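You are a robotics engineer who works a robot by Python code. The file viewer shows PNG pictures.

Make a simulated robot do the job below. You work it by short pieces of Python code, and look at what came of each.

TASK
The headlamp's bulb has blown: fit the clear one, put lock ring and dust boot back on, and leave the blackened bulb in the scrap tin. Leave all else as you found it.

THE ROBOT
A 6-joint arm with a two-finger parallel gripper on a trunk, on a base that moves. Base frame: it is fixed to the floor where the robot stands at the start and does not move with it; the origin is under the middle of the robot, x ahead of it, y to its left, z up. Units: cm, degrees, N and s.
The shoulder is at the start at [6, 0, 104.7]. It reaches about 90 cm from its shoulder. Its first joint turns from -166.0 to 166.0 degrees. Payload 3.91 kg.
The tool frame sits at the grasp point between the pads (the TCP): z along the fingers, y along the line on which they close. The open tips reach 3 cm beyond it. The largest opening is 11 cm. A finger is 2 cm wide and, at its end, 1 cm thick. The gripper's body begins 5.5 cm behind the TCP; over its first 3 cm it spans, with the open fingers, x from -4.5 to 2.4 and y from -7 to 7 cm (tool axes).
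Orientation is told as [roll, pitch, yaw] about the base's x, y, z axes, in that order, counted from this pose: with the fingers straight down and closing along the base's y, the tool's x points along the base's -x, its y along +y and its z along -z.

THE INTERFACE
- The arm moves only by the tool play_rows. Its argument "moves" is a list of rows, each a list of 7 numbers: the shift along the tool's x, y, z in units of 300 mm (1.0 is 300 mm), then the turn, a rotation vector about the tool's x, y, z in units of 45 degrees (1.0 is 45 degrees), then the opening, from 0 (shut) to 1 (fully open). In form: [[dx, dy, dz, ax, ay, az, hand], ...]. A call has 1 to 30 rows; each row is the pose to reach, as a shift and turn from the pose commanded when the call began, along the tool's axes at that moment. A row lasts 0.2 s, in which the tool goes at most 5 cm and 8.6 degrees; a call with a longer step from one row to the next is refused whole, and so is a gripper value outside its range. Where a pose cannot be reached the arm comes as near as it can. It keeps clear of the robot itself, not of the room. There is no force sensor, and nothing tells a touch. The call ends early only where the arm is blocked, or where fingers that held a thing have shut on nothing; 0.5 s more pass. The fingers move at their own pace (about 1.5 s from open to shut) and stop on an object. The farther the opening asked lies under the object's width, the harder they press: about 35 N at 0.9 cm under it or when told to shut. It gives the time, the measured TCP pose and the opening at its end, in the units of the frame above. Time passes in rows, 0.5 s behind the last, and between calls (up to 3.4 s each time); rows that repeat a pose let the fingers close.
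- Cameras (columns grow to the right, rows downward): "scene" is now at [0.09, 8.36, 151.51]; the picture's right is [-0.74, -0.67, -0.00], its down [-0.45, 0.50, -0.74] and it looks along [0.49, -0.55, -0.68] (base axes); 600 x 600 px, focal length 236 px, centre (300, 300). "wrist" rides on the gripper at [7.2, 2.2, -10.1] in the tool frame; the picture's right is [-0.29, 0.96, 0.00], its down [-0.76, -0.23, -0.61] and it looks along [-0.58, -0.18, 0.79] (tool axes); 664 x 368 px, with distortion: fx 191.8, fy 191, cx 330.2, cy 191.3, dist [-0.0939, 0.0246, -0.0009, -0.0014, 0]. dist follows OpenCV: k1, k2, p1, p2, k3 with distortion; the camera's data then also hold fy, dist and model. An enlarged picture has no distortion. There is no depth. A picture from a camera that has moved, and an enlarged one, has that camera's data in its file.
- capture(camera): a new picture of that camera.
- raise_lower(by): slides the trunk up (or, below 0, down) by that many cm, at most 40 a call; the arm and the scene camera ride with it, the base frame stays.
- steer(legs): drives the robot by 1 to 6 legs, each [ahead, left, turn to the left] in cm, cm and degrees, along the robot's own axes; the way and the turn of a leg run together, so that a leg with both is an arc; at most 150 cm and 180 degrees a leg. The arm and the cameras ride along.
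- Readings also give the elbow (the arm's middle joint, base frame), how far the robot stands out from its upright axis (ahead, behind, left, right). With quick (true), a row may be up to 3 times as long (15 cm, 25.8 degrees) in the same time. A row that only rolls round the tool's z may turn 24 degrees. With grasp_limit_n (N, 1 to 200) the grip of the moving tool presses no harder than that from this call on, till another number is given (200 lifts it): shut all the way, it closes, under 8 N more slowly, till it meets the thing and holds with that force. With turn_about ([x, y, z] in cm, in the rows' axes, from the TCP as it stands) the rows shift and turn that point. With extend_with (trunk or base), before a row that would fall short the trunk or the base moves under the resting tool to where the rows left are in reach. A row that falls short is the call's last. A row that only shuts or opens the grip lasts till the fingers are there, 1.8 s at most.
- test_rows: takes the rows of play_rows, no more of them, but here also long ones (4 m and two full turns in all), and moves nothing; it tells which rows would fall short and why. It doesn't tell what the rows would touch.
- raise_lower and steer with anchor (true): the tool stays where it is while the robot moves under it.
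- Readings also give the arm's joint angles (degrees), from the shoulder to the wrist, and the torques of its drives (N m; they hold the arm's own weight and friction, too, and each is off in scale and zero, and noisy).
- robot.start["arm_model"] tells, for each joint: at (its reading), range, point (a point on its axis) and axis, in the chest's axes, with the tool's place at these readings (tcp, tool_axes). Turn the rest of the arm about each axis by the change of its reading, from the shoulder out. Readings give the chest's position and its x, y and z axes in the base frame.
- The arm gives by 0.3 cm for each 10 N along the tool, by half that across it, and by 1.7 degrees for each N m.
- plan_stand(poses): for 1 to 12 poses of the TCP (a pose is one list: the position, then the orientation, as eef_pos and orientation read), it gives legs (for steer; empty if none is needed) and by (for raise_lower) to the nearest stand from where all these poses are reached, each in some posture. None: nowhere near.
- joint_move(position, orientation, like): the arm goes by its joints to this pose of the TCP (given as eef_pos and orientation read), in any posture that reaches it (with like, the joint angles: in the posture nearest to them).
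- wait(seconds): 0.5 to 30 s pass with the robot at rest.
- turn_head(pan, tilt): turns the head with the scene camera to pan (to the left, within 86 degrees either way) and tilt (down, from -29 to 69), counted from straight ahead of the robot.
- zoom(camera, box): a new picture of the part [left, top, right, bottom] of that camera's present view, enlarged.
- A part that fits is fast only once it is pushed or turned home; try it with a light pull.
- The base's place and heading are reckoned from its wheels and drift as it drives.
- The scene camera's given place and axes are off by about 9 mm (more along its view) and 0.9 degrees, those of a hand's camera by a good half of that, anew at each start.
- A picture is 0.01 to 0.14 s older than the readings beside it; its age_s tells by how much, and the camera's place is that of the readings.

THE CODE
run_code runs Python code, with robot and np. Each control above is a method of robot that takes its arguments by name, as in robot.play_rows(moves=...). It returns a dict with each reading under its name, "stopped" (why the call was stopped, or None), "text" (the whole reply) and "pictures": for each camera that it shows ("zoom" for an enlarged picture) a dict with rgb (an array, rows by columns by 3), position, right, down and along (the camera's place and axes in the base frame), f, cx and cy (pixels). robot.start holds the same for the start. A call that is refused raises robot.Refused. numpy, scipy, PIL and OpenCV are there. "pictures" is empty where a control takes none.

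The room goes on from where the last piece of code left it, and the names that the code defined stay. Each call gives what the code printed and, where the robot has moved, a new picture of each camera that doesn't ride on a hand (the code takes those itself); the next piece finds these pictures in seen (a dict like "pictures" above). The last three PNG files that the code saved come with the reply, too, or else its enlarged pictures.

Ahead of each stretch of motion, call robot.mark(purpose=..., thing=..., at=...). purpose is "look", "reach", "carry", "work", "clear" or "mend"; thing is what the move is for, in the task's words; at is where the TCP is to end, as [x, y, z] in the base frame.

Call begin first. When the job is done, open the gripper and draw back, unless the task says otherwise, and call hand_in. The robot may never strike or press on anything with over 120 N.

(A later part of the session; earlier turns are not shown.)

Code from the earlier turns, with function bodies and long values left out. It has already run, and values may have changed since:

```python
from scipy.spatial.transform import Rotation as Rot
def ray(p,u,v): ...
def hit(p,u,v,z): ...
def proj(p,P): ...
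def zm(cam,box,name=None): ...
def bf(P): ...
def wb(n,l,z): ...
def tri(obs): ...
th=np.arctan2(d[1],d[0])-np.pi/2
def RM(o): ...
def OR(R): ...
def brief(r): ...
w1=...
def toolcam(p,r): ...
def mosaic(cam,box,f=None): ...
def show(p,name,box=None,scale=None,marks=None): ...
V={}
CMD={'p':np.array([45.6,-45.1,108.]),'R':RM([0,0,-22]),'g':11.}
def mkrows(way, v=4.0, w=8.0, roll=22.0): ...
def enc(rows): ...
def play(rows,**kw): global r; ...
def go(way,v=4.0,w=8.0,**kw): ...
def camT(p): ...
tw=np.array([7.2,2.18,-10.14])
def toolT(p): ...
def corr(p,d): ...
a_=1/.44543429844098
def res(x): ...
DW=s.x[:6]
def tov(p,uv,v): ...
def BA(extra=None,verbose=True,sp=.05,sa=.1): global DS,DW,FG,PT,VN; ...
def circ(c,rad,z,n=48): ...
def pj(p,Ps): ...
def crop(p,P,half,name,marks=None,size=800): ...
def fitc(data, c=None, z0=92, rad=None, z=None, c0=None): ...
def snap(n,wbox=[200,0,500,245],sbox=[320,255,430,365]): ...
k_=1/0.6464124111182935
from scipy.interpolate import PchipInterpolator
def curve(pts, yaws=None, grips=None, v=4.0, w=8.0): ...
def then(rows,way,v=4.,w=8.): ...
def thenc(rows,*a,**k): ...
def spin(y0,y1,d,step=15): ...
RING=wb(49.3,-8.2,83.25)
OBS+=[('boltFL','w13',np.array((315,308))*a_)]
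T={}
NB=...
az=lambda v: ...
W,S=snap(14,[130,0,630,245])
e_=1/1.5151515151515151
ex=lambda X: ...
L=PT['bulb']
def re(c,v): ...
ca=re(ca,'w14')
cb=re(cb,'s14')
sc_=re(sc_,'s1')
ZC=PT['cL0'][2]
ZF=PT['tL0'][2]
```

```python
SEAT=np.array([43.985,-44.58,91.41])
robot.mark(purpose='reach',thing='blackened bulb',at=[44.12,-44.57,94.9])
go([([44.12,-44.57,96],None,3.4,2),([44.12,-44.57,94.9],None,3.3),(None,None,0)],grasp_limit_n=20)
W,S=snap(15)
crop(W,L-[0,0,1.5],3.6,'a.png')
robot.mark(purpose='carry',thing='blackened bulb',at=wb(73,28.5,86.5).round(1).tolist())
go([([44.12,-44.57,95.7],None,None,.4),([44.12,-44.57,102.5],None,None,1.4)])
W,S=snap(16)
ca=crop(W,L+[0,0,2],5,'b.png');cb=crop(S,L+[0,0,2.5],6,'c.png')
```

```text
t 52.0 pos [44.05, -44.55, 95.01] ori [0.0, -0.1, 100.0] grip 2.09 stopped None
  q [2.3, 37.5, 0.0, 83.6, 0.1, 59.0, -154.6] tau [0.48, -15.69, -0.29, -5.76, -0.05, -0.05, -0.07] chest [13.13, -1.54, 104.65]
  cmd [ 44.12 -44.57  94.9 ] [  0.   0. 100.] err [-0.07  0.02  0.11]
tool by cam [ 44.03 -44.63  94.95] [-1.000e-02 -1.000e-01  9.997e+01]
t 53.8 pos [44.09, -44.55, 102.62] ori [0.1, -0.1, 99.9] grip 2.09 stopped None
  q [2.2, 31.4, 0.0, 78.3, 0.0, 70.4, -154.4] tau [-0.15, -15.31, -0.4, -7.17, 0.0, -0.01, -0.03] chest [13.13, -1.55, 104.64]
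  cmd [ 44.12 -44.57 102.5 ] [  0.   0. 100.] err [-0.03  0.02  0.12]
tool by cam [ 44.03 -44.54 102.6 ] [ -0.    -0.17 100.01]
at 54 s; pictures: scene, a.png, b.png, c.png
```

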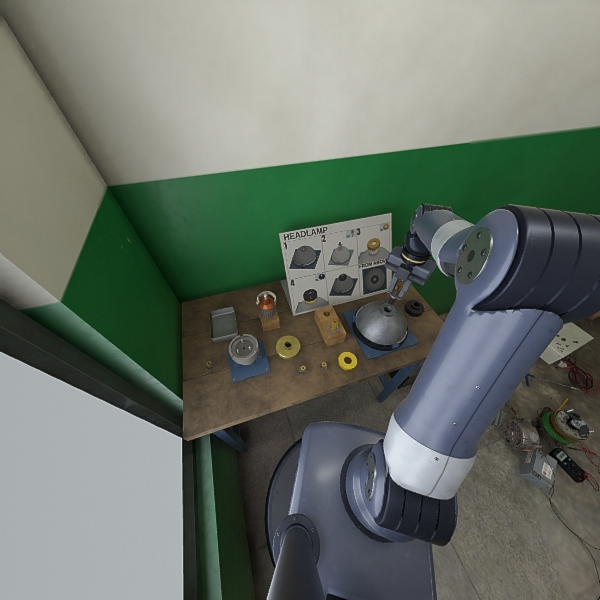

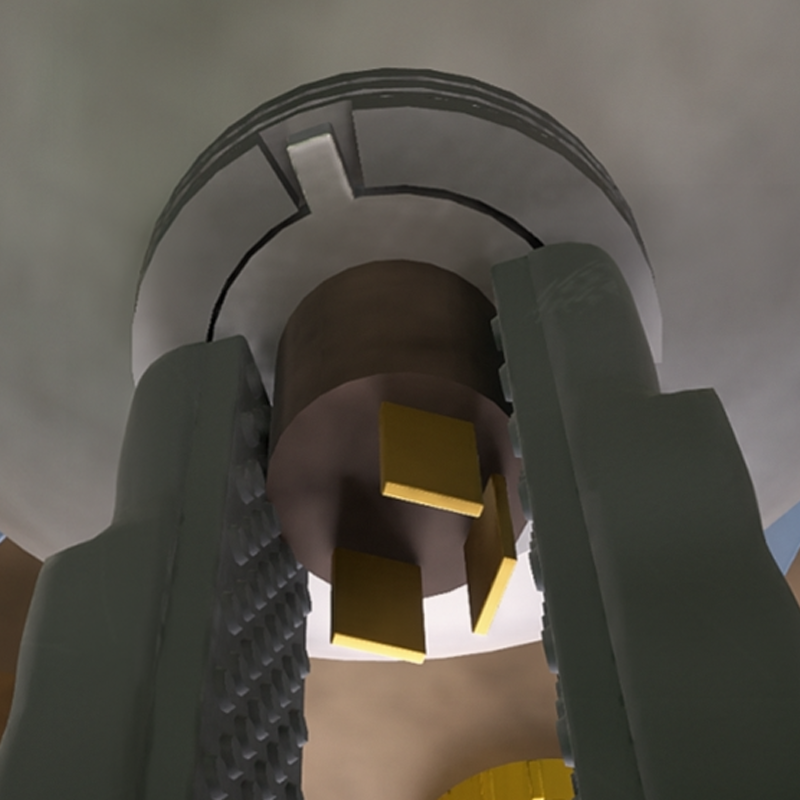

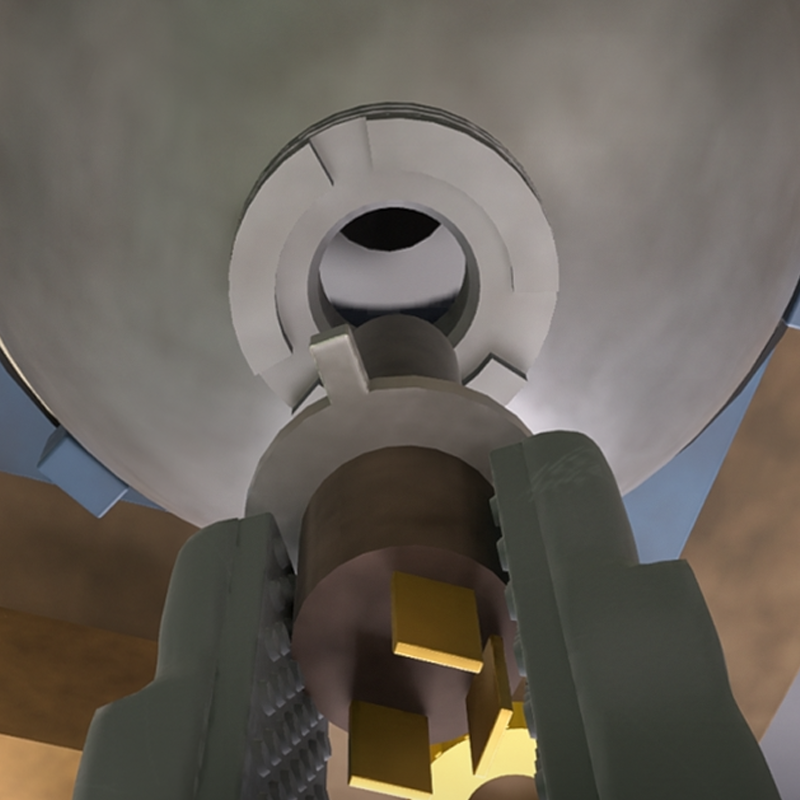

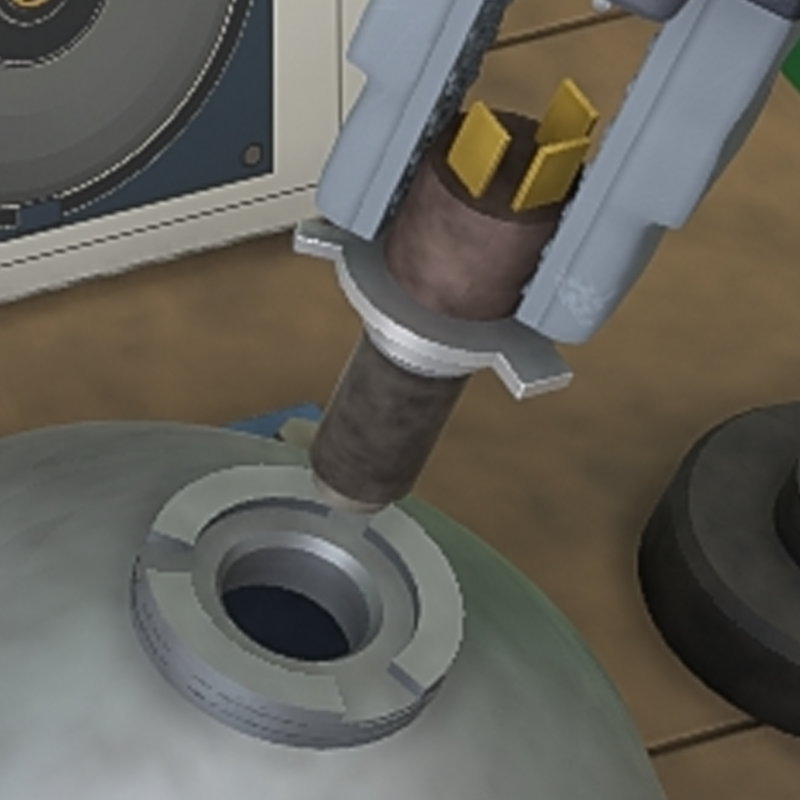

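```python
zs=np.arange(92,97,.05);dd=[np.linalg.norm(proj(cb,[*SEAT[:2],z])-(355,475)) for z in zs];print('tip z',zs[np.argmin(dd)],min(dd))
fitc([(ca,[(308,287),(481,287),(393,201)]),(cb,[(217,580),(382,612),(295,531),(320,661)])],z0=91.2)
def tiltR(azb,al):
    y=np.degrees(th)+azb
    return Rot.from_euler('z',y,degrees=True).as_matrix()@Rot.from_euler('y',-al,degrees=True).as_matrix()@RM([0,0,180])
RT=tiltR(-8,42);print(bf(RT[:,2]*10),bf(RT[:,0]*10),OR(RT))
BL=102.55-zs[np.argmin(dd)];print(BL)
TIN=wb(78.6,27.6,81.0)-BL*RT[:,2];print(bf(TIN))
def curveR(pts,R1,grips=None,v=4.,w=8.,s0=0.,s1=1.):
    P=np.vstack([CMD['p'],pts]);s=np.r_[0,np.cumsum(np.linalg.norm(np.diff(P,axis=0),axis=1))];f=PchipInterpolator(s,P)
    ss=np.linspace(0,s[-1],400);Q=f(ss);al=np.r_[0,np.cumsum(np.linalg.norm(np.diff(Q,axis=0),axis=1))]
    rv=Rot.from_matrix(CMD['R'].T@R1).as_rotvec();n=int(np.ceil(max(al[-1]/v,np.degrees(np.linalg.norm(rv))/w/(s1-s0))));rows=[]
    G=[CMD['g']]+list(grips) if grips else [CMD['g']]*len(s)
    for i in range(1,n+1):
        u=np.interp(al[-1]*i/n,al,ss);rows.append((f(u),CMD['R']@Rot.from_rotvec(rv*np.clip((i/n-s0)/(s1-s0),0,1)).as_matrix(),float(np.interp(u,s,G))))
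    return rows
rowsT=curveR([wb(58.5,-8,104.5),wb(61,13,105),wb(68,26,102),TIN+[0,0,9],TIN+[0,0,2.5]],RT,v=4,s1=.85)
for P,Q,G in rowsT: print(bf(P),'tip',bf(P+BL*Q[:,2]),'cam',bf(P+Q@tw))
print(robot.test_rows(moves=enc(then(rowsT,[(TIN,None,None,1.)])))['text'])
```

```text
tip z 94.14999999999988 6.868484719768214
c [ 44.005 -44.532] z 91.21 r 1.287 rms 0.012
[ 6.6 -0.9 -7.4] [ 7.4 -1.   6.7] [  0.          42.         149.74164655]
8.40000000000012
[73.  28.4 87.2]
[ 57.8 -20.8 103.1] tip [ 58.2 -21.   94.7] cam [ 59.8 -27.7 113.5]
[ 57.9 -17.1 103.6] tip [ 58.7 -17.5  95.3] cam [ 59.8 -23.5 114.3]
[ 58.1 -13.3 104.1] tip [ 59.2 -13.9  95.8] cam [ 59.9 -19.4 115. ]
[ 58.4  -9.5 104.4] tip [ 59.9 -10.3  96.2] cam [ 60.  -15.2 115.6]
[ 58.7  -5.8 104.6] tip [60.5 -6.6 96.4] cam [ 60.1 -11.1 115.9]
[ 58.9  -2.  104.7] tip [61.1 -3.  96.7] cam [ 60.2  -6.9 116.3]
[ 59.1   1.8 104.8] tip [61.8  0.7 96.9] cam [ 60.2  -2.8 116.6]
[ 59.5   5.6 104.9] tip [62.5  4.4 97.2] cam [ 60.3   1.4 116.8]
[ 60.1   9.3 105. ] tip [63.5  8.1 97.4] cam [ 60.6   5.5 117. ]
[ 61.  13. 105.] tip [64.8 11.8 97.6] cam [ 61.2   9.5 117.1]
[ 62.2  16.6 104.8] tip [66.3 15.4 97.6] cam [ 62.1  13.4 117. ]
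[ 63.6  20.  104.2] tip [68.1 18.9 97.2] cam [ 63.1  17.2 116.5]
[ 65.3  23.3 103.4] tip [70.1 22.2 96.6] cam [ 64.5  20.7 115.7]
[ 67.7  25.9 102.1] tip [72.9 24.9 95.6] cam [ 66.5  23.6 114.5]
[ 70.6  27.3 100.1] tip [76.1 26.5 93.8] cam [ 69.   25.2 112.5]
[72.8 28.3 97.3] tip [78.4 27.5 91. ] cam [ 71.1  26.3 109.6]
[73.  28.4 93.5] tip [78.6 27.6 87.3] cam [ 71.3  26.4 105.9]
[73.  28.4 89.7] tip [78.6 27.6 83.5] cam [ 71.3  26.4 102.1]
every row is in reach
at 54 s; pictures: scene
```

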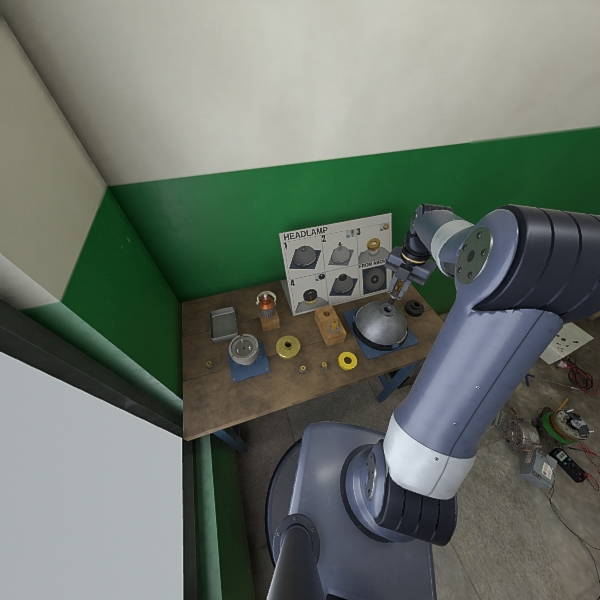

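```python
robot.mark(purpose='carry',thing='blackened bulb to the scrap tin',at=TIN.round(2).tolist())
play(rowsT)
W,S=snap(17,[130,0,630,245],[180,270,300,390]);print(show(W,'a.png',marks=[proj(W,wb(n,l,82.8)) for n in(69.1,80.7) for l in(23.7,32.3)]),show(S,'b.png'))
```

```text
t 58.0 pos [78.33, -1.28, 89.71] ori [-0.1, 41.8, 149.9] grip 2.09 stopped None
  q [-65.7, 53.0, 0.0, 77.1, -60.9, 31.6, -88.0] tau [0.0, -21.04, -0.33, -6.12, -0.38, 0.07, -0.09] chest [13.25, -1.43, 104.67]
  cmd [78.34 -1.4  89.74] [  0.   42.  149.7] err [-0.01  0.12 -0.03]
tool by cam [78.31 -1.22 89.61] [-2.0000e-02  4.1740e+01  1.4988e+02]
([0, 0, 3143, 1560], 0.44543429844098) ([0, 0, 720, 720], 1.3888888888888888)
at 58 s; pictures: scene, a.png, b.png
```

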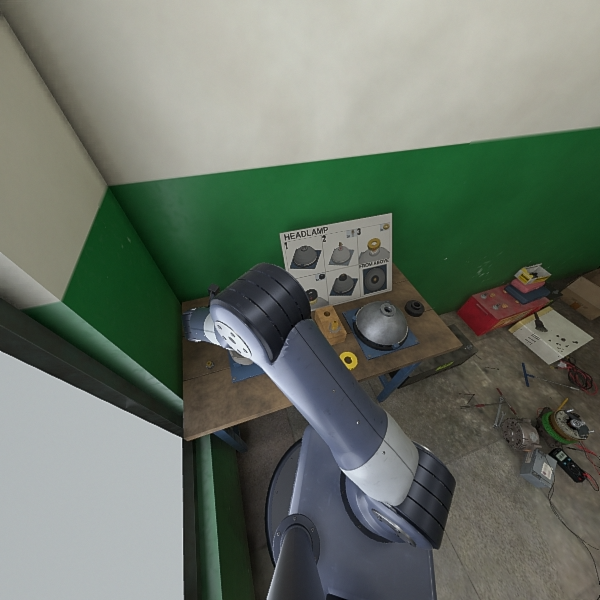

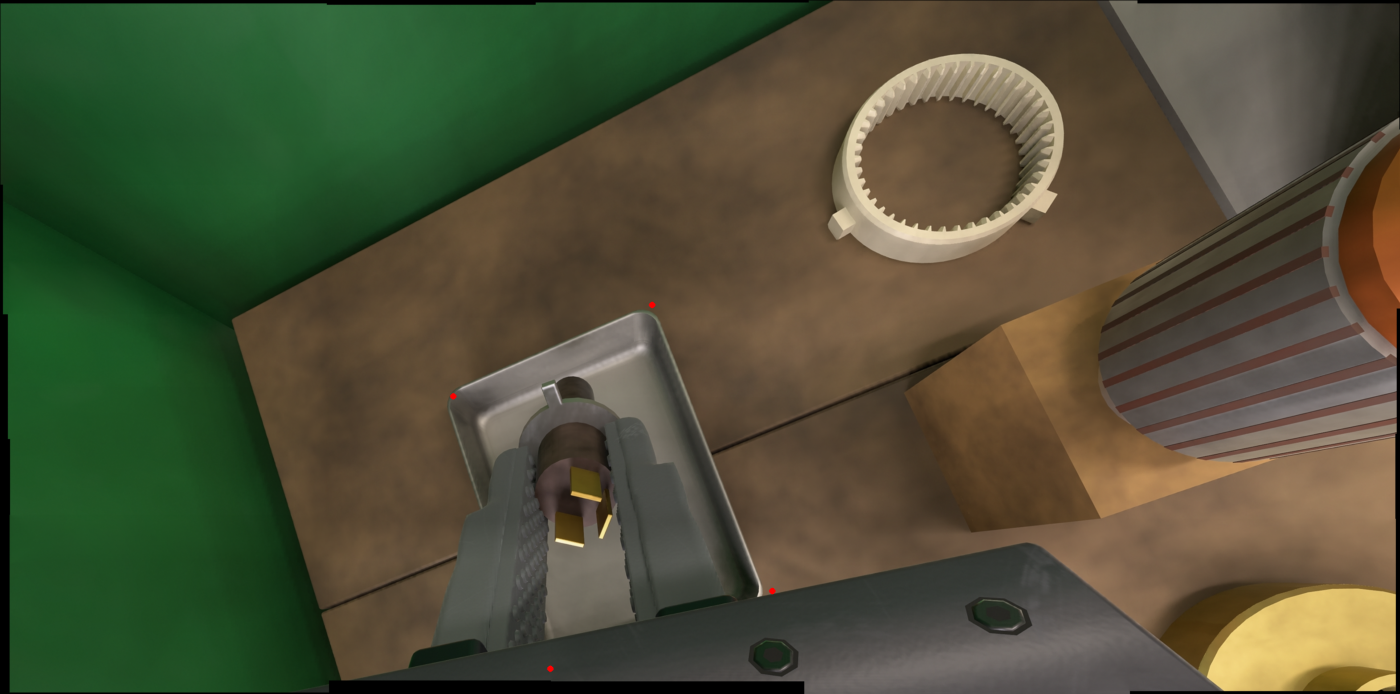

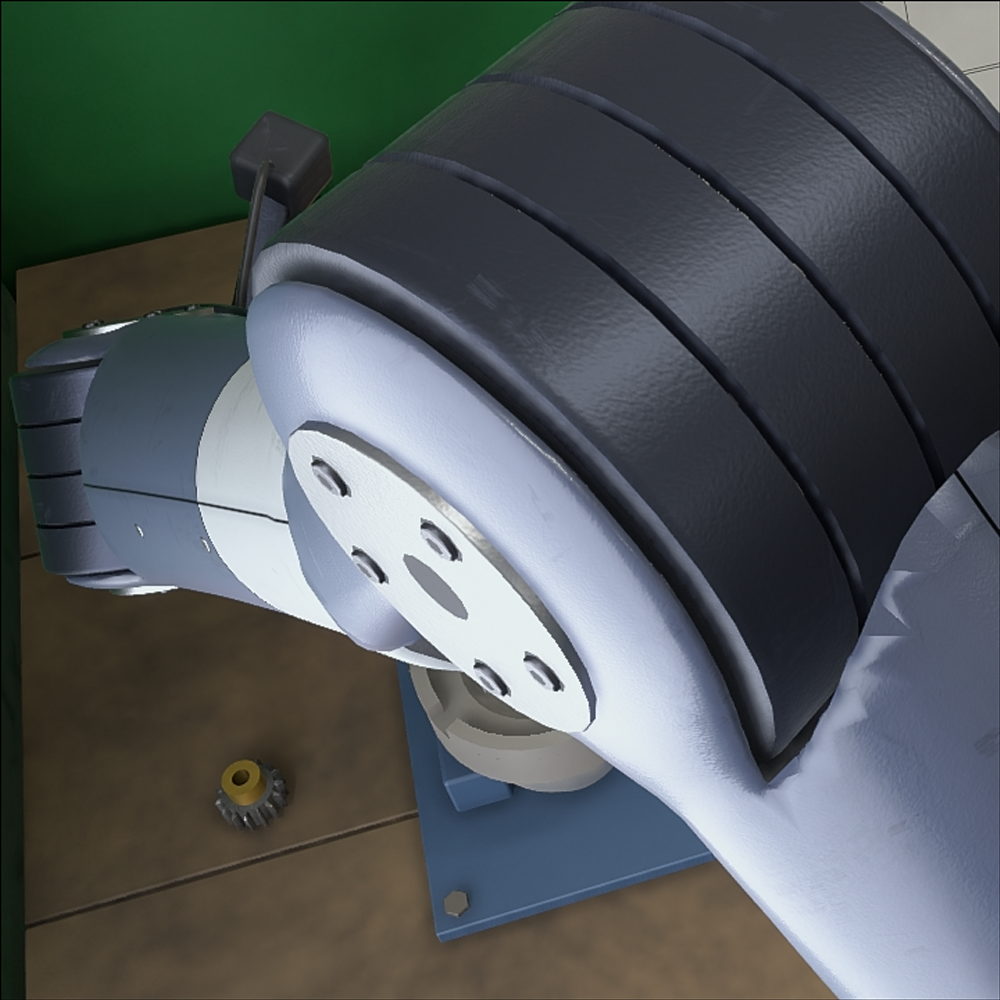

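```python
go([(TIN+wb(-.1,.1,0),None,None,.9)])
robot.mark(purpose='clear',thing='blackened bulb',at=(TIN+wb(-1.5,0,6)).round(2).tolist())
go([(None,None,3.4),(TIN+wb(-1.5,0,6),None,None,2.2)])
W,S=snap(18,[130,0,630,245],[180,270,280,370]);print(show(W,'a.png'))
```

```text
t 59.2 pos [78.35, -1.14, 87.11] ori [0.0, 41.8, 150.0] grip 2.09 stopped None
  q [-65.7, 55.9, 0.0, 77.0, -64.9, 30.4, -83.2] tau [-0.07, -21.43, -0.3, -5.49, -0.35, 0.06, -0.08] chest [13.25, -1.43, 104.67]
  cmd [78.29 -1.27 87.24] [  0.   42.  149.7] err [ 0.06  0.13 -0.13]
t 61.4 pos [77.04, -0.84, 93.43] ori [0.1, 41.8, 149.9] grip 3.37 stopped None
  q [-66.5, 47.8, 0.0, 79.4, -56.8, 33.8, -92.2] tau [-0.13, -19.15, -0.34, -6.03, -0.54, -0.09, 0.01] chest [13.24, -1.43, 104.67]
  cmd [76.95 -0.83 93.24] [  0.   42.  149.7] err [ 0.09 -0.01  0.19]
tool by cam [77.05 -0.84 93.38] [-2.0000e-02  4.1740e+01  1.4996e+02]
([0, 0, 3143, 1560], 0.44543429844098)
at 61 s; pictures: scene, a.png
```

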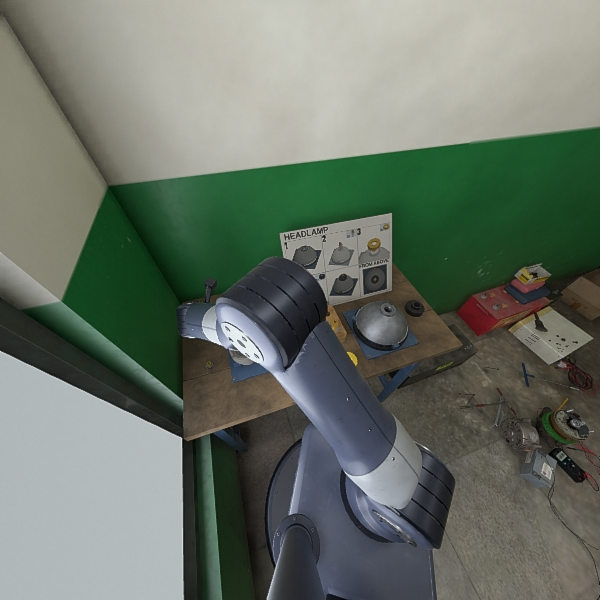

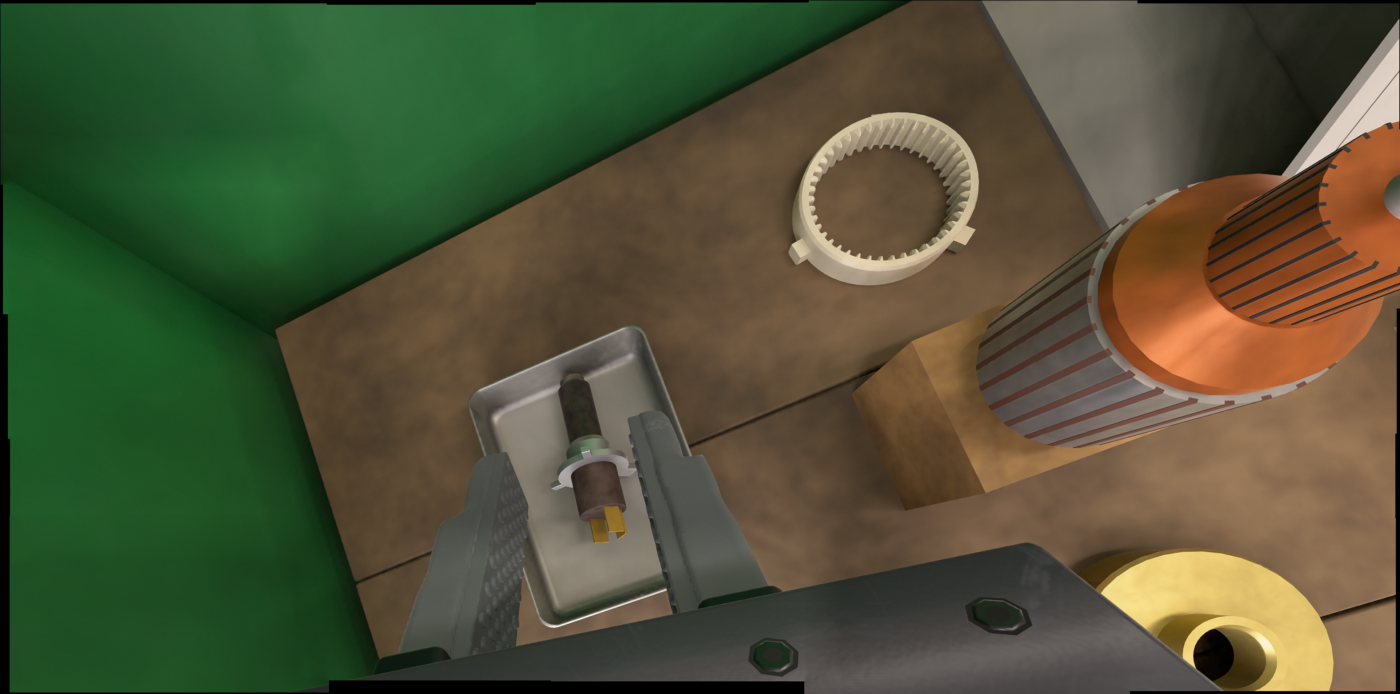

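```python
NBC=np.array([52.42,-29.08])
robot.mark(purpose='reach',thing='clear bulb',at=[*NBC.tolist(),89.15])
rows=curveR([wb(67,25.5,100),wb(61,13,101),wb(59.5,-2,98),[*NBC,93.3]],RM([0,0,48]),grips=[3.4,3.6,4,4],v=4)
print(robot.test_rows(moves=enc(rows))['text'])
play(rows)
W,S=snap(19,[130,0,630,245],[280,260,430,370])
ca=crop(W,[*NB[:2],86],3.6,'a.png',marks=[circ(NB,1.7,85.64),T['wideF'],T['wideB'],T['top']]);cb=crop(S,[*NB[:2],88],6,'b.png');print(show(W,'c.png'))
```

```text
every row is in reach
t 64.9 pos [52.5, -29.2, 93.21] ori [0.3, 0.0, 48.0] grip 3.95 stopped None
  q [-19.7, 33.5, 0.0, 94.1, -0.1, 52.6, -80.5] tau [-0.56, -15.43, -0.27, -5.13, -0.08, -0.09, 0.01] chest [13.3, -1.61, 104.69]
  cmd [ 52.42 -29.08  93.3 ] [ 0.  0. 48.] err [ 0.08 -0.12 -0.09]
tool by cam [ 52.45 -29.21  93.3 ] [ 0.21  0.14 47.96]
([0, 0, 3143, 1560], 0.44543429844098)
at 65 s; pictures: scene, a.png, b.png, c.png
```

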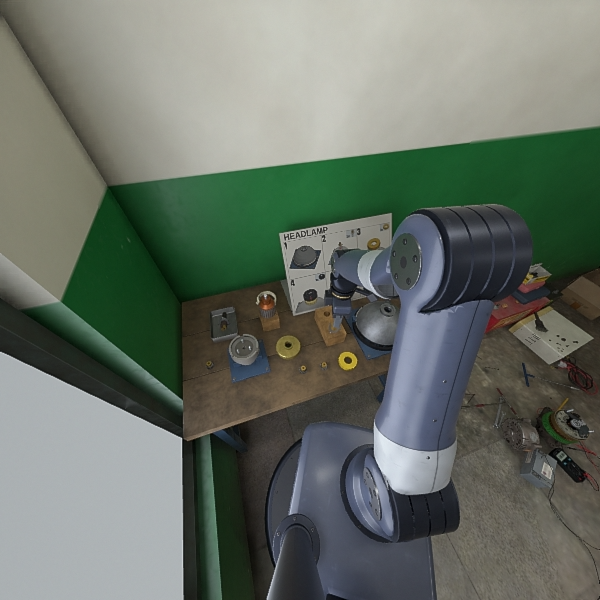

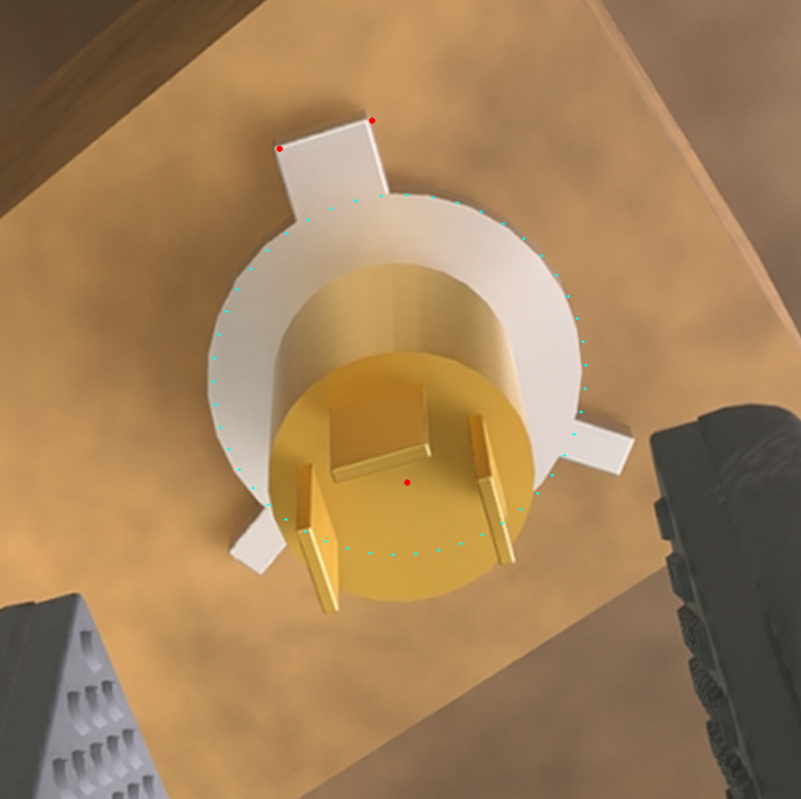

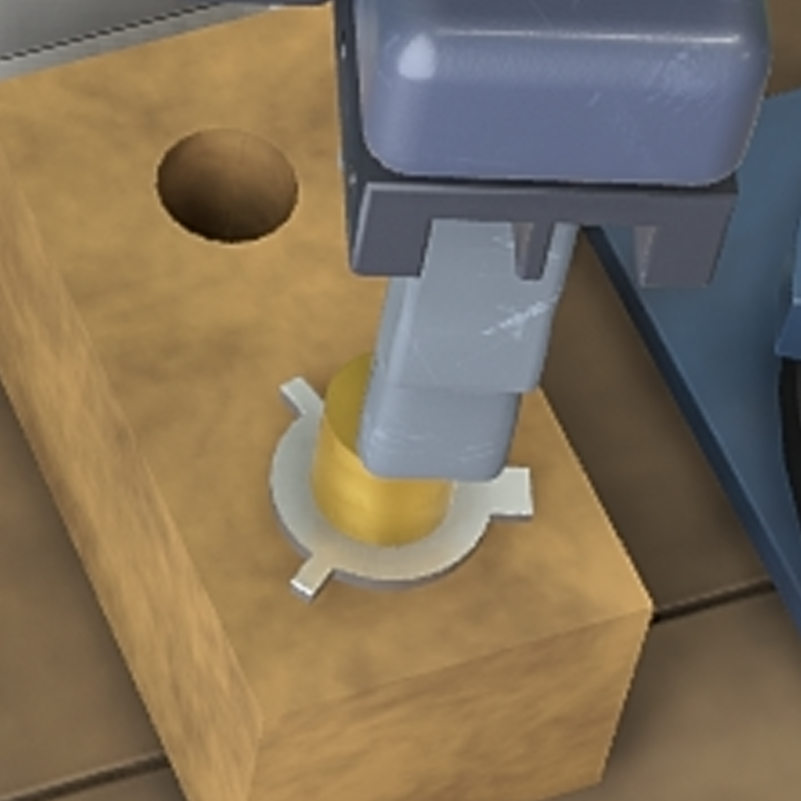

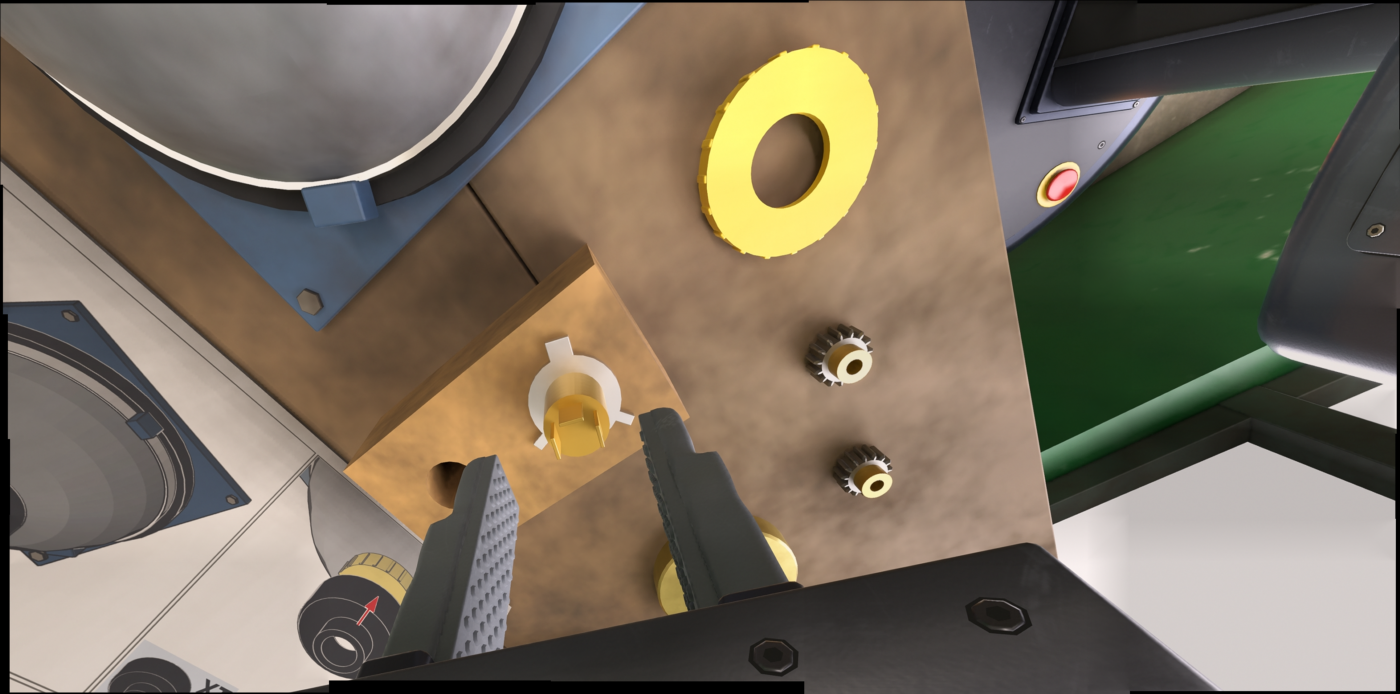

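```python
c=fitc([(ca,[(208,380),(582,365),(420,195),(290,225),(265,505),(558,457)])],z=85.64,c0=NB[:2])
R_,t_=W['tool'];ax=t_+R_[:,2]*2.3;d=c[:2]-ax[:2];print('offset',d)
RINGV=fitc([(W,[np.array(u)*a_ for u in[(751,172),(829,147),(798,113),(781,208)]])],z=81.35,c0=RING[:2])
NBC=CMD['p'][:2]+d
go([([*NBC,90.2],None,3.4,2),([*NBC,89.15],None,3.3),(None,None,0)],grasp_limit_n=28)
W,S=snap(20,sbox=[280,260,380,360])
crop(W,[*NB[:2],86],3.6,'a.png')
robot.mark(purpose='carry',thing='clear bulb',at=[44.1,-44.6,94.9])
go([([*NBC,90.2],None,None,.55),([*NBC,97],None,None,1.5)])
W,S=snap(21,sbox=[280,250,380,350])
ca=crop(W,[*NB[:2],93.5],3.6,'b.png');cb=crop(S,[*NB[:2],91],6,'c.png')
```

```text
c [ 52.351 -29.124] z 85.64 r 1.704 rms 0.004
offset [-0.08647064  0.08076263]
c [ 42.428 -26.287] z 81.35 r 1.325 rms 0.0
t 66.7 pos [52.48, -29.04, 89.18] ori [-0.1, 0.3, 47.9] grip 2.08 stopped None
  q [-19.8, 38.0, 0.0, 96.0, -0.3, 45.9, -80.3] tau [0.25, -14.65, -0.33, -4.27, -0.07, 0.06, -0.06] chest [13.3, -1.61, 104.7]
  cmd [ 52.33 -29.    89.15] [ 0.  0. 48.] err [ 0.15 -0.04  0.03]
tool by cam [ 52.27 -29.08  89.13] [-0.06  0.24 47.87]
t 68.6 pos [52.3, -29.02, 96.95] ori [-0.1, 0.3, 47.9] grip 2.08 stopped None
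  q [-19.9, 29.4, 0.0, 92.6, -0.3, 57.9, -80.2] tau [-0.49, -13.96, -0.26, -6.11, 0.0, -0.1, -0.03] chest [13.3, -1.61, 104.69]
  cmd [ 52.33 -29.    97.  ] [ 0.  0. 48.] err [-0.03 -0.02 -0.05]
tool by cam [ 52.36 -29.    96.85] [-2.000e-02  2.100e-01  4.786e+01]
at 69 s; pictures: scene, a.png, b.png, c.png
```

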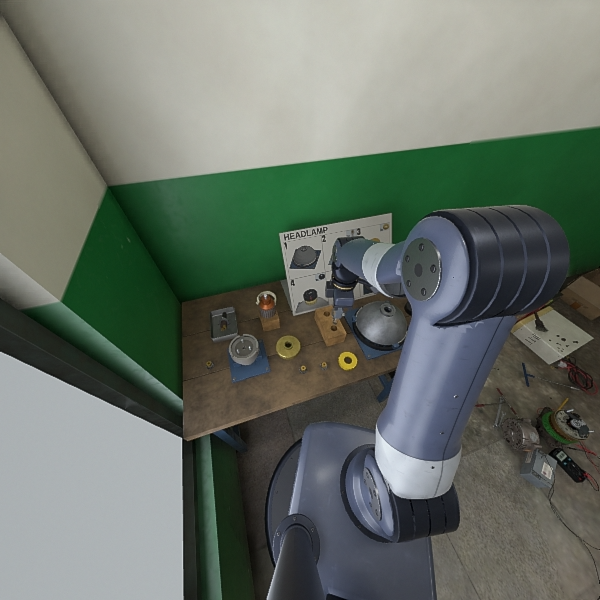

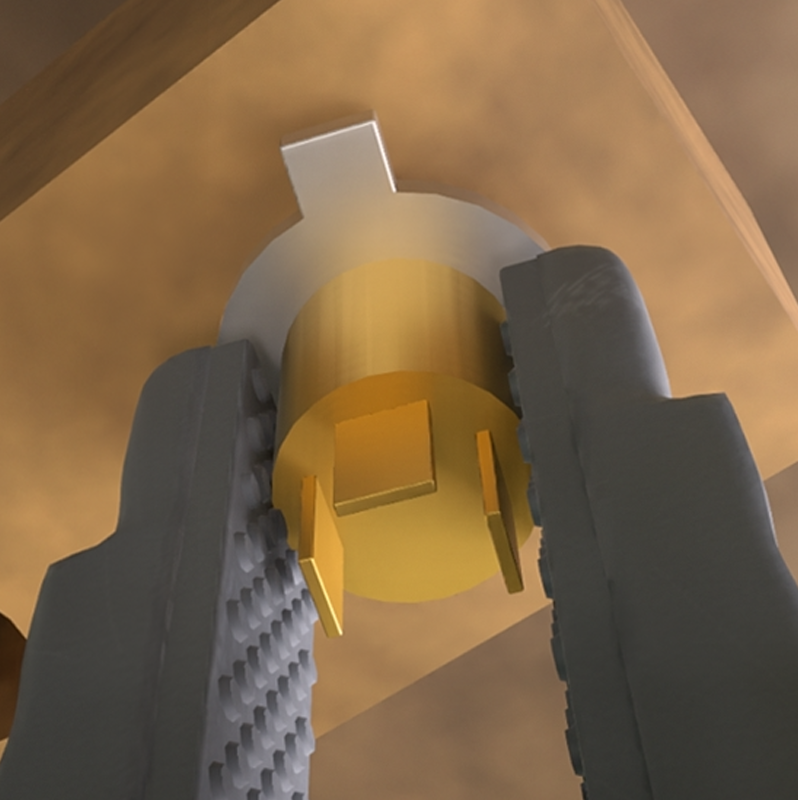

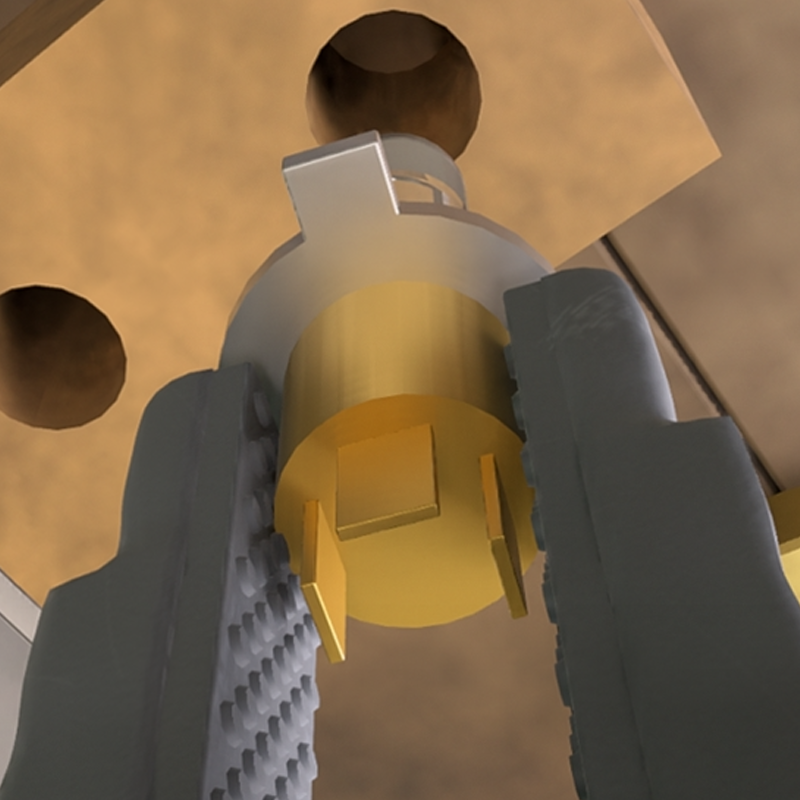

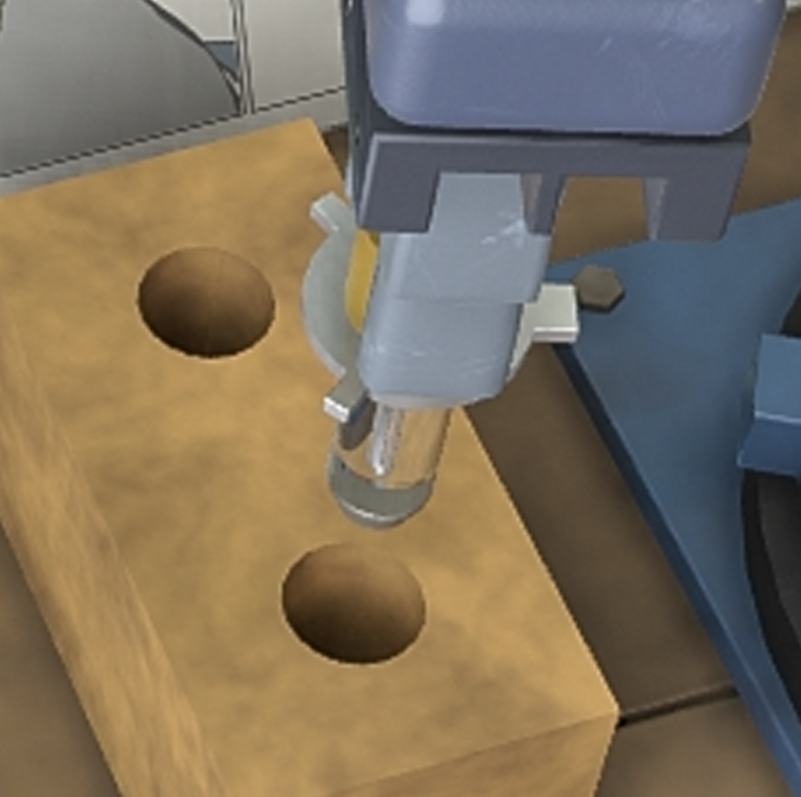

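```python
play(curve([wb(59,-11,101),wb(58,-20,102.6),[44.05,-44.56,101.4]],(48,-22.3),v=2.5))
W,S=snap(22,[200,0,500,245])
LM=['cW0','cW1','cL0','cL1','cR0','cR1']
ca=crop(W,L+[0,0,1.5],4.6,'a.png',marks=[PT[k] for k in LM],size=1000);cb=crop(S,L+[0,0,1.5],5,'b.png',marks=[PT[k] for k in LM]+[np.array([[*SEAT[:2],z] for z in np.arange(91.4,99,.5)])]);print(show(W,'c.png'))
```

```text
t 71.7 pos [43.9, -44.52, 101.4] ori [0.1, 0.0, -22.2] grip 2.08 stopped None
  q [2.2, 32.0, 0.0, 79.7, 0.0, 68.3, -32.3] tau [0.29, -15.44, -0.4, -6.97, 0.07, 0.03, -0.09] chest [13.27, -1.65, 104.69]
  cmd [ 44.05 -44.56 101.4 ] [  0.    0.  -22.3] err [-0.15  0.04  0.  ]
tool by cam [ 44.04 -44.59 101.39] [ 1.000e-02  8.000e-02 -2.213e+01]
([0, 0, 1935, 1547], 0.6464124111182935)
at 72 s; pictures: scene, a.png, b.png, c.png
```

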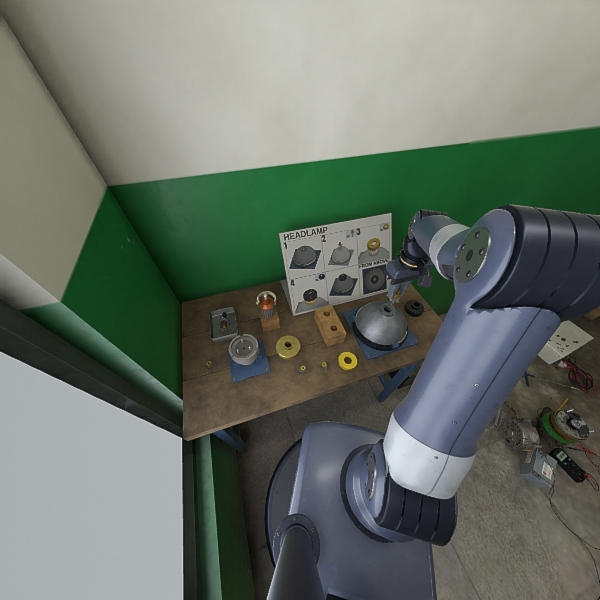

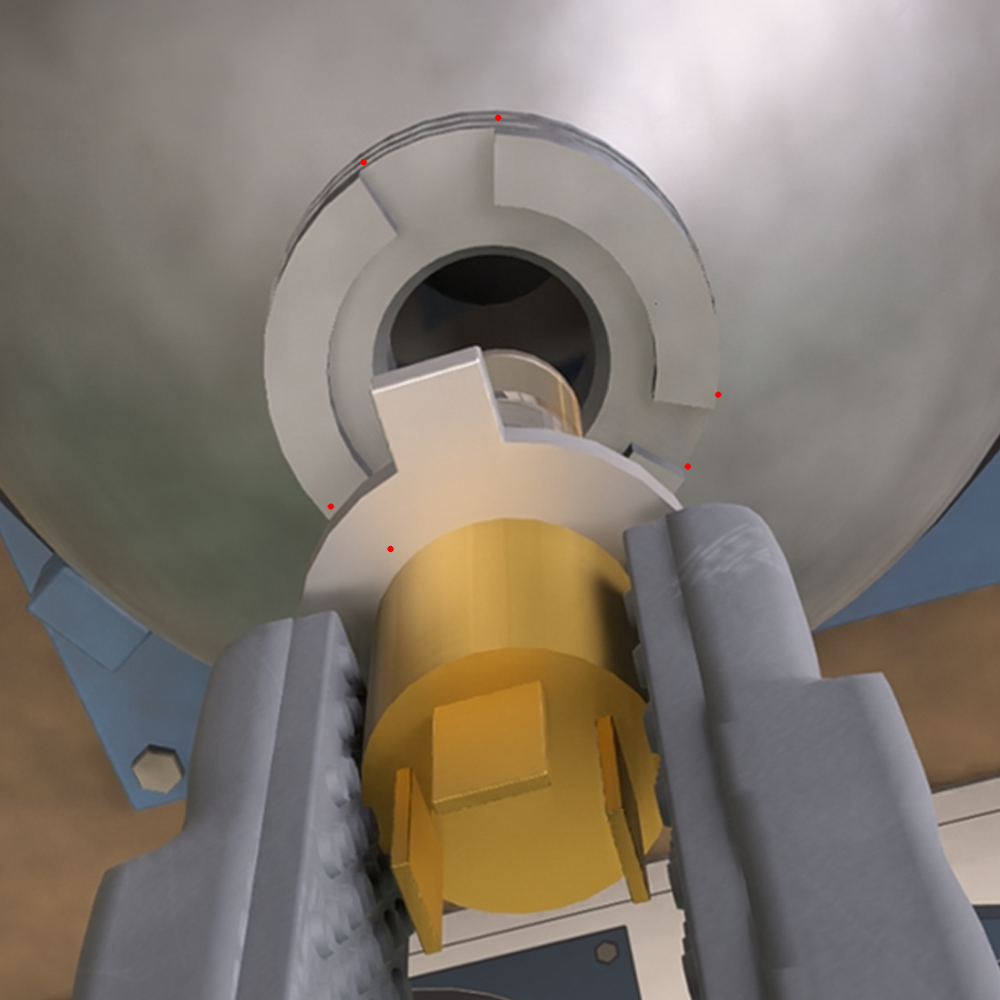

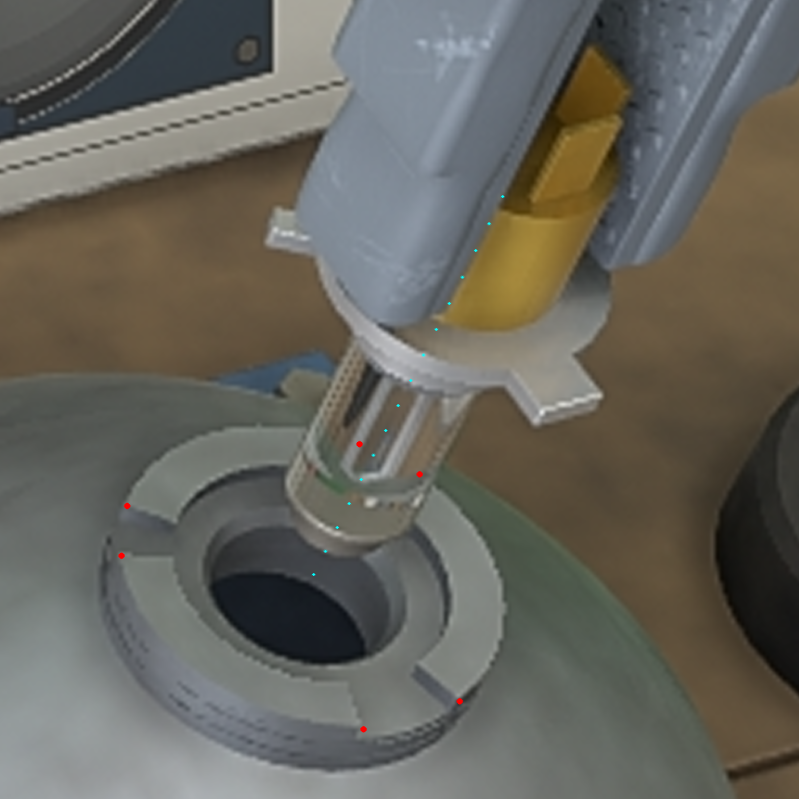

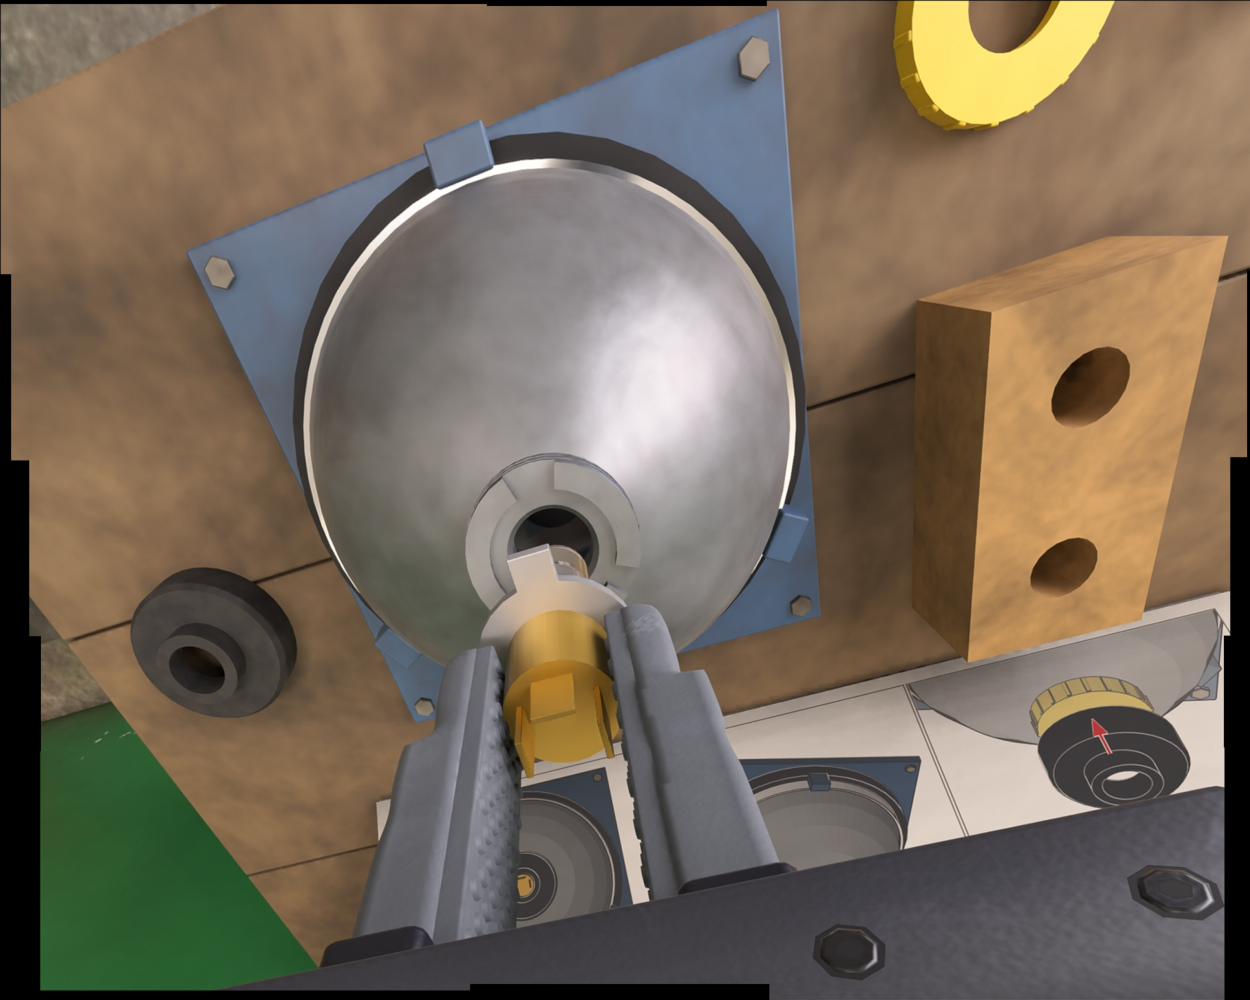

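```python
for k,uv in {'boltFL':(754.5,59),'boltFR':(219,273),'boltBL':(802,607),'plFR':(187,253),'plFL':(779,9),'plBL':(821,615),'bkTFR':(991,311),'hole':(1064,567)}.items(): OBS.append((k,'w22',np.array(uv)*k_))
for k,uv in {'boltBR':(157,773),'cW0':(496,133),'cW1':(360,176),'cL1':(714,408),'cL0':(684,479)}.items(): OBS.append((k,'w22',tov(ca,uv,'w22')))
keep={k:PT[k] for k in('cR0','cR1','tR0','tR1')}
BA(extra=ex,sp=.07,sa=.09,verbose=False);PT.update(keep);L=PT['bulb'];print(L,VN['w22']['tool'][1],OR(VN['w22']['tool'][0]))
ca=re(ca,'w22');ZC=PT['cL0'][2];print(ZC)
seat=fitc([(ca,[(264,365),(719,360),(600,160),(310,230),(300,475)])],z=ZC)
Rt_,tt_=VN['w22']['tool'];zf=tt_[2]-3.5
fl=fitc([(ca,[(505,441),(397,472),(600,458),(668,506),(330,535),(303,610)])],z=zf,rad=1.705)
tp=fitc([(ca,[(363,780),(510,648),(520,913),(620,686),(400,688)])],z=zf+2.1)
a,b=hit(ca,372,393,zf),hit(ca,479,359,zf);print('tab',az((a+b)/2-fl[:3]),np.linalg.norm(((a+b)/2-fl[:3])[:2]),np.linalg.norm(a-b))
a2,b2=hit(cb,599,395,zf),hit(cb,538,412,zf);print(a,b,a2,b2)
```

```text
cost 55.6 203 DW [-0.42  0.18  0.71  0.15  0.4   0.01] [0.03 0.04 0.08 0.08 0.09 0.1 ] DS [-0.21 -0.53 -1.71 -0.62  0.54 -0.49] fing [0.96 3.   0.2 ]
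bad [('bkBFR', 'w6', array([ 1.9, -3.2]))]
[ 43.997958   -44.6034456   93.52451593] [ 43.98088892 -44.52455368 101.35234062] [  0.03700977   0.08802966 -22.18586444]
91.44908396237547
c [ 43.991 -44.594] z 91.45 r 2.428 rms 0.011
c [ 43.97 -44.51] z 97.85 r 1.705 rms 0.013
c [ 43.935 -44.528] z 99.95 r 1.087 rms 0.014
tab 157.7463907214226 2.2983786098527164 0.8175297068874225
[ 41.69506845 -44.0207879   97.85234062] [ 41.99014656 -43.25836825  97.85234062] [ 41.69910808 -43.86326015  97.85234062] [ 42.01076959 -43.08121318  97.85234062]
at 72 s; pictures: none, as the robot has not moved
```

```python
IC=CMD['p'][:2]+[0.02,-0.09]
go([([*IC,100],None,None,.7),([*IC,97],None,None,1.0),([*IC,95.65],None,None,.5)])
W,S=snap(23,[200,0,500,245])
ca=crop(W,L-[0,0,1.3],3.4,'a.png',marks=[PT[k] for k in LM],size=1000);cb=crop(S,L-[0,0,1.5],4,'b.png')
```

```text
t 73.9 pos [44.15, -44.59, 95.64] ori [0.1, 0.1, -22.2] grip 2.08 stopped None
  q [2.2, 36.8, 0.0, 83.4, 0.0, 59.8, -32.3] tau [-0.22, -16.6, -0.35, -6.01, 0.05, -0.06, -0.02] chest [13.28, -1.65, 104.69]
  cmd [ 44.07 -44.65  95.65] [  0.    0.  -22.3] err [ 0.08  0.06 -0.01]
tool by cam [ 44.05 -44.62  95.61] [-2.000e-02  1.000e-02 -2.229e+01]
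at 74 s; pictures: scene, a.png, b.png
```

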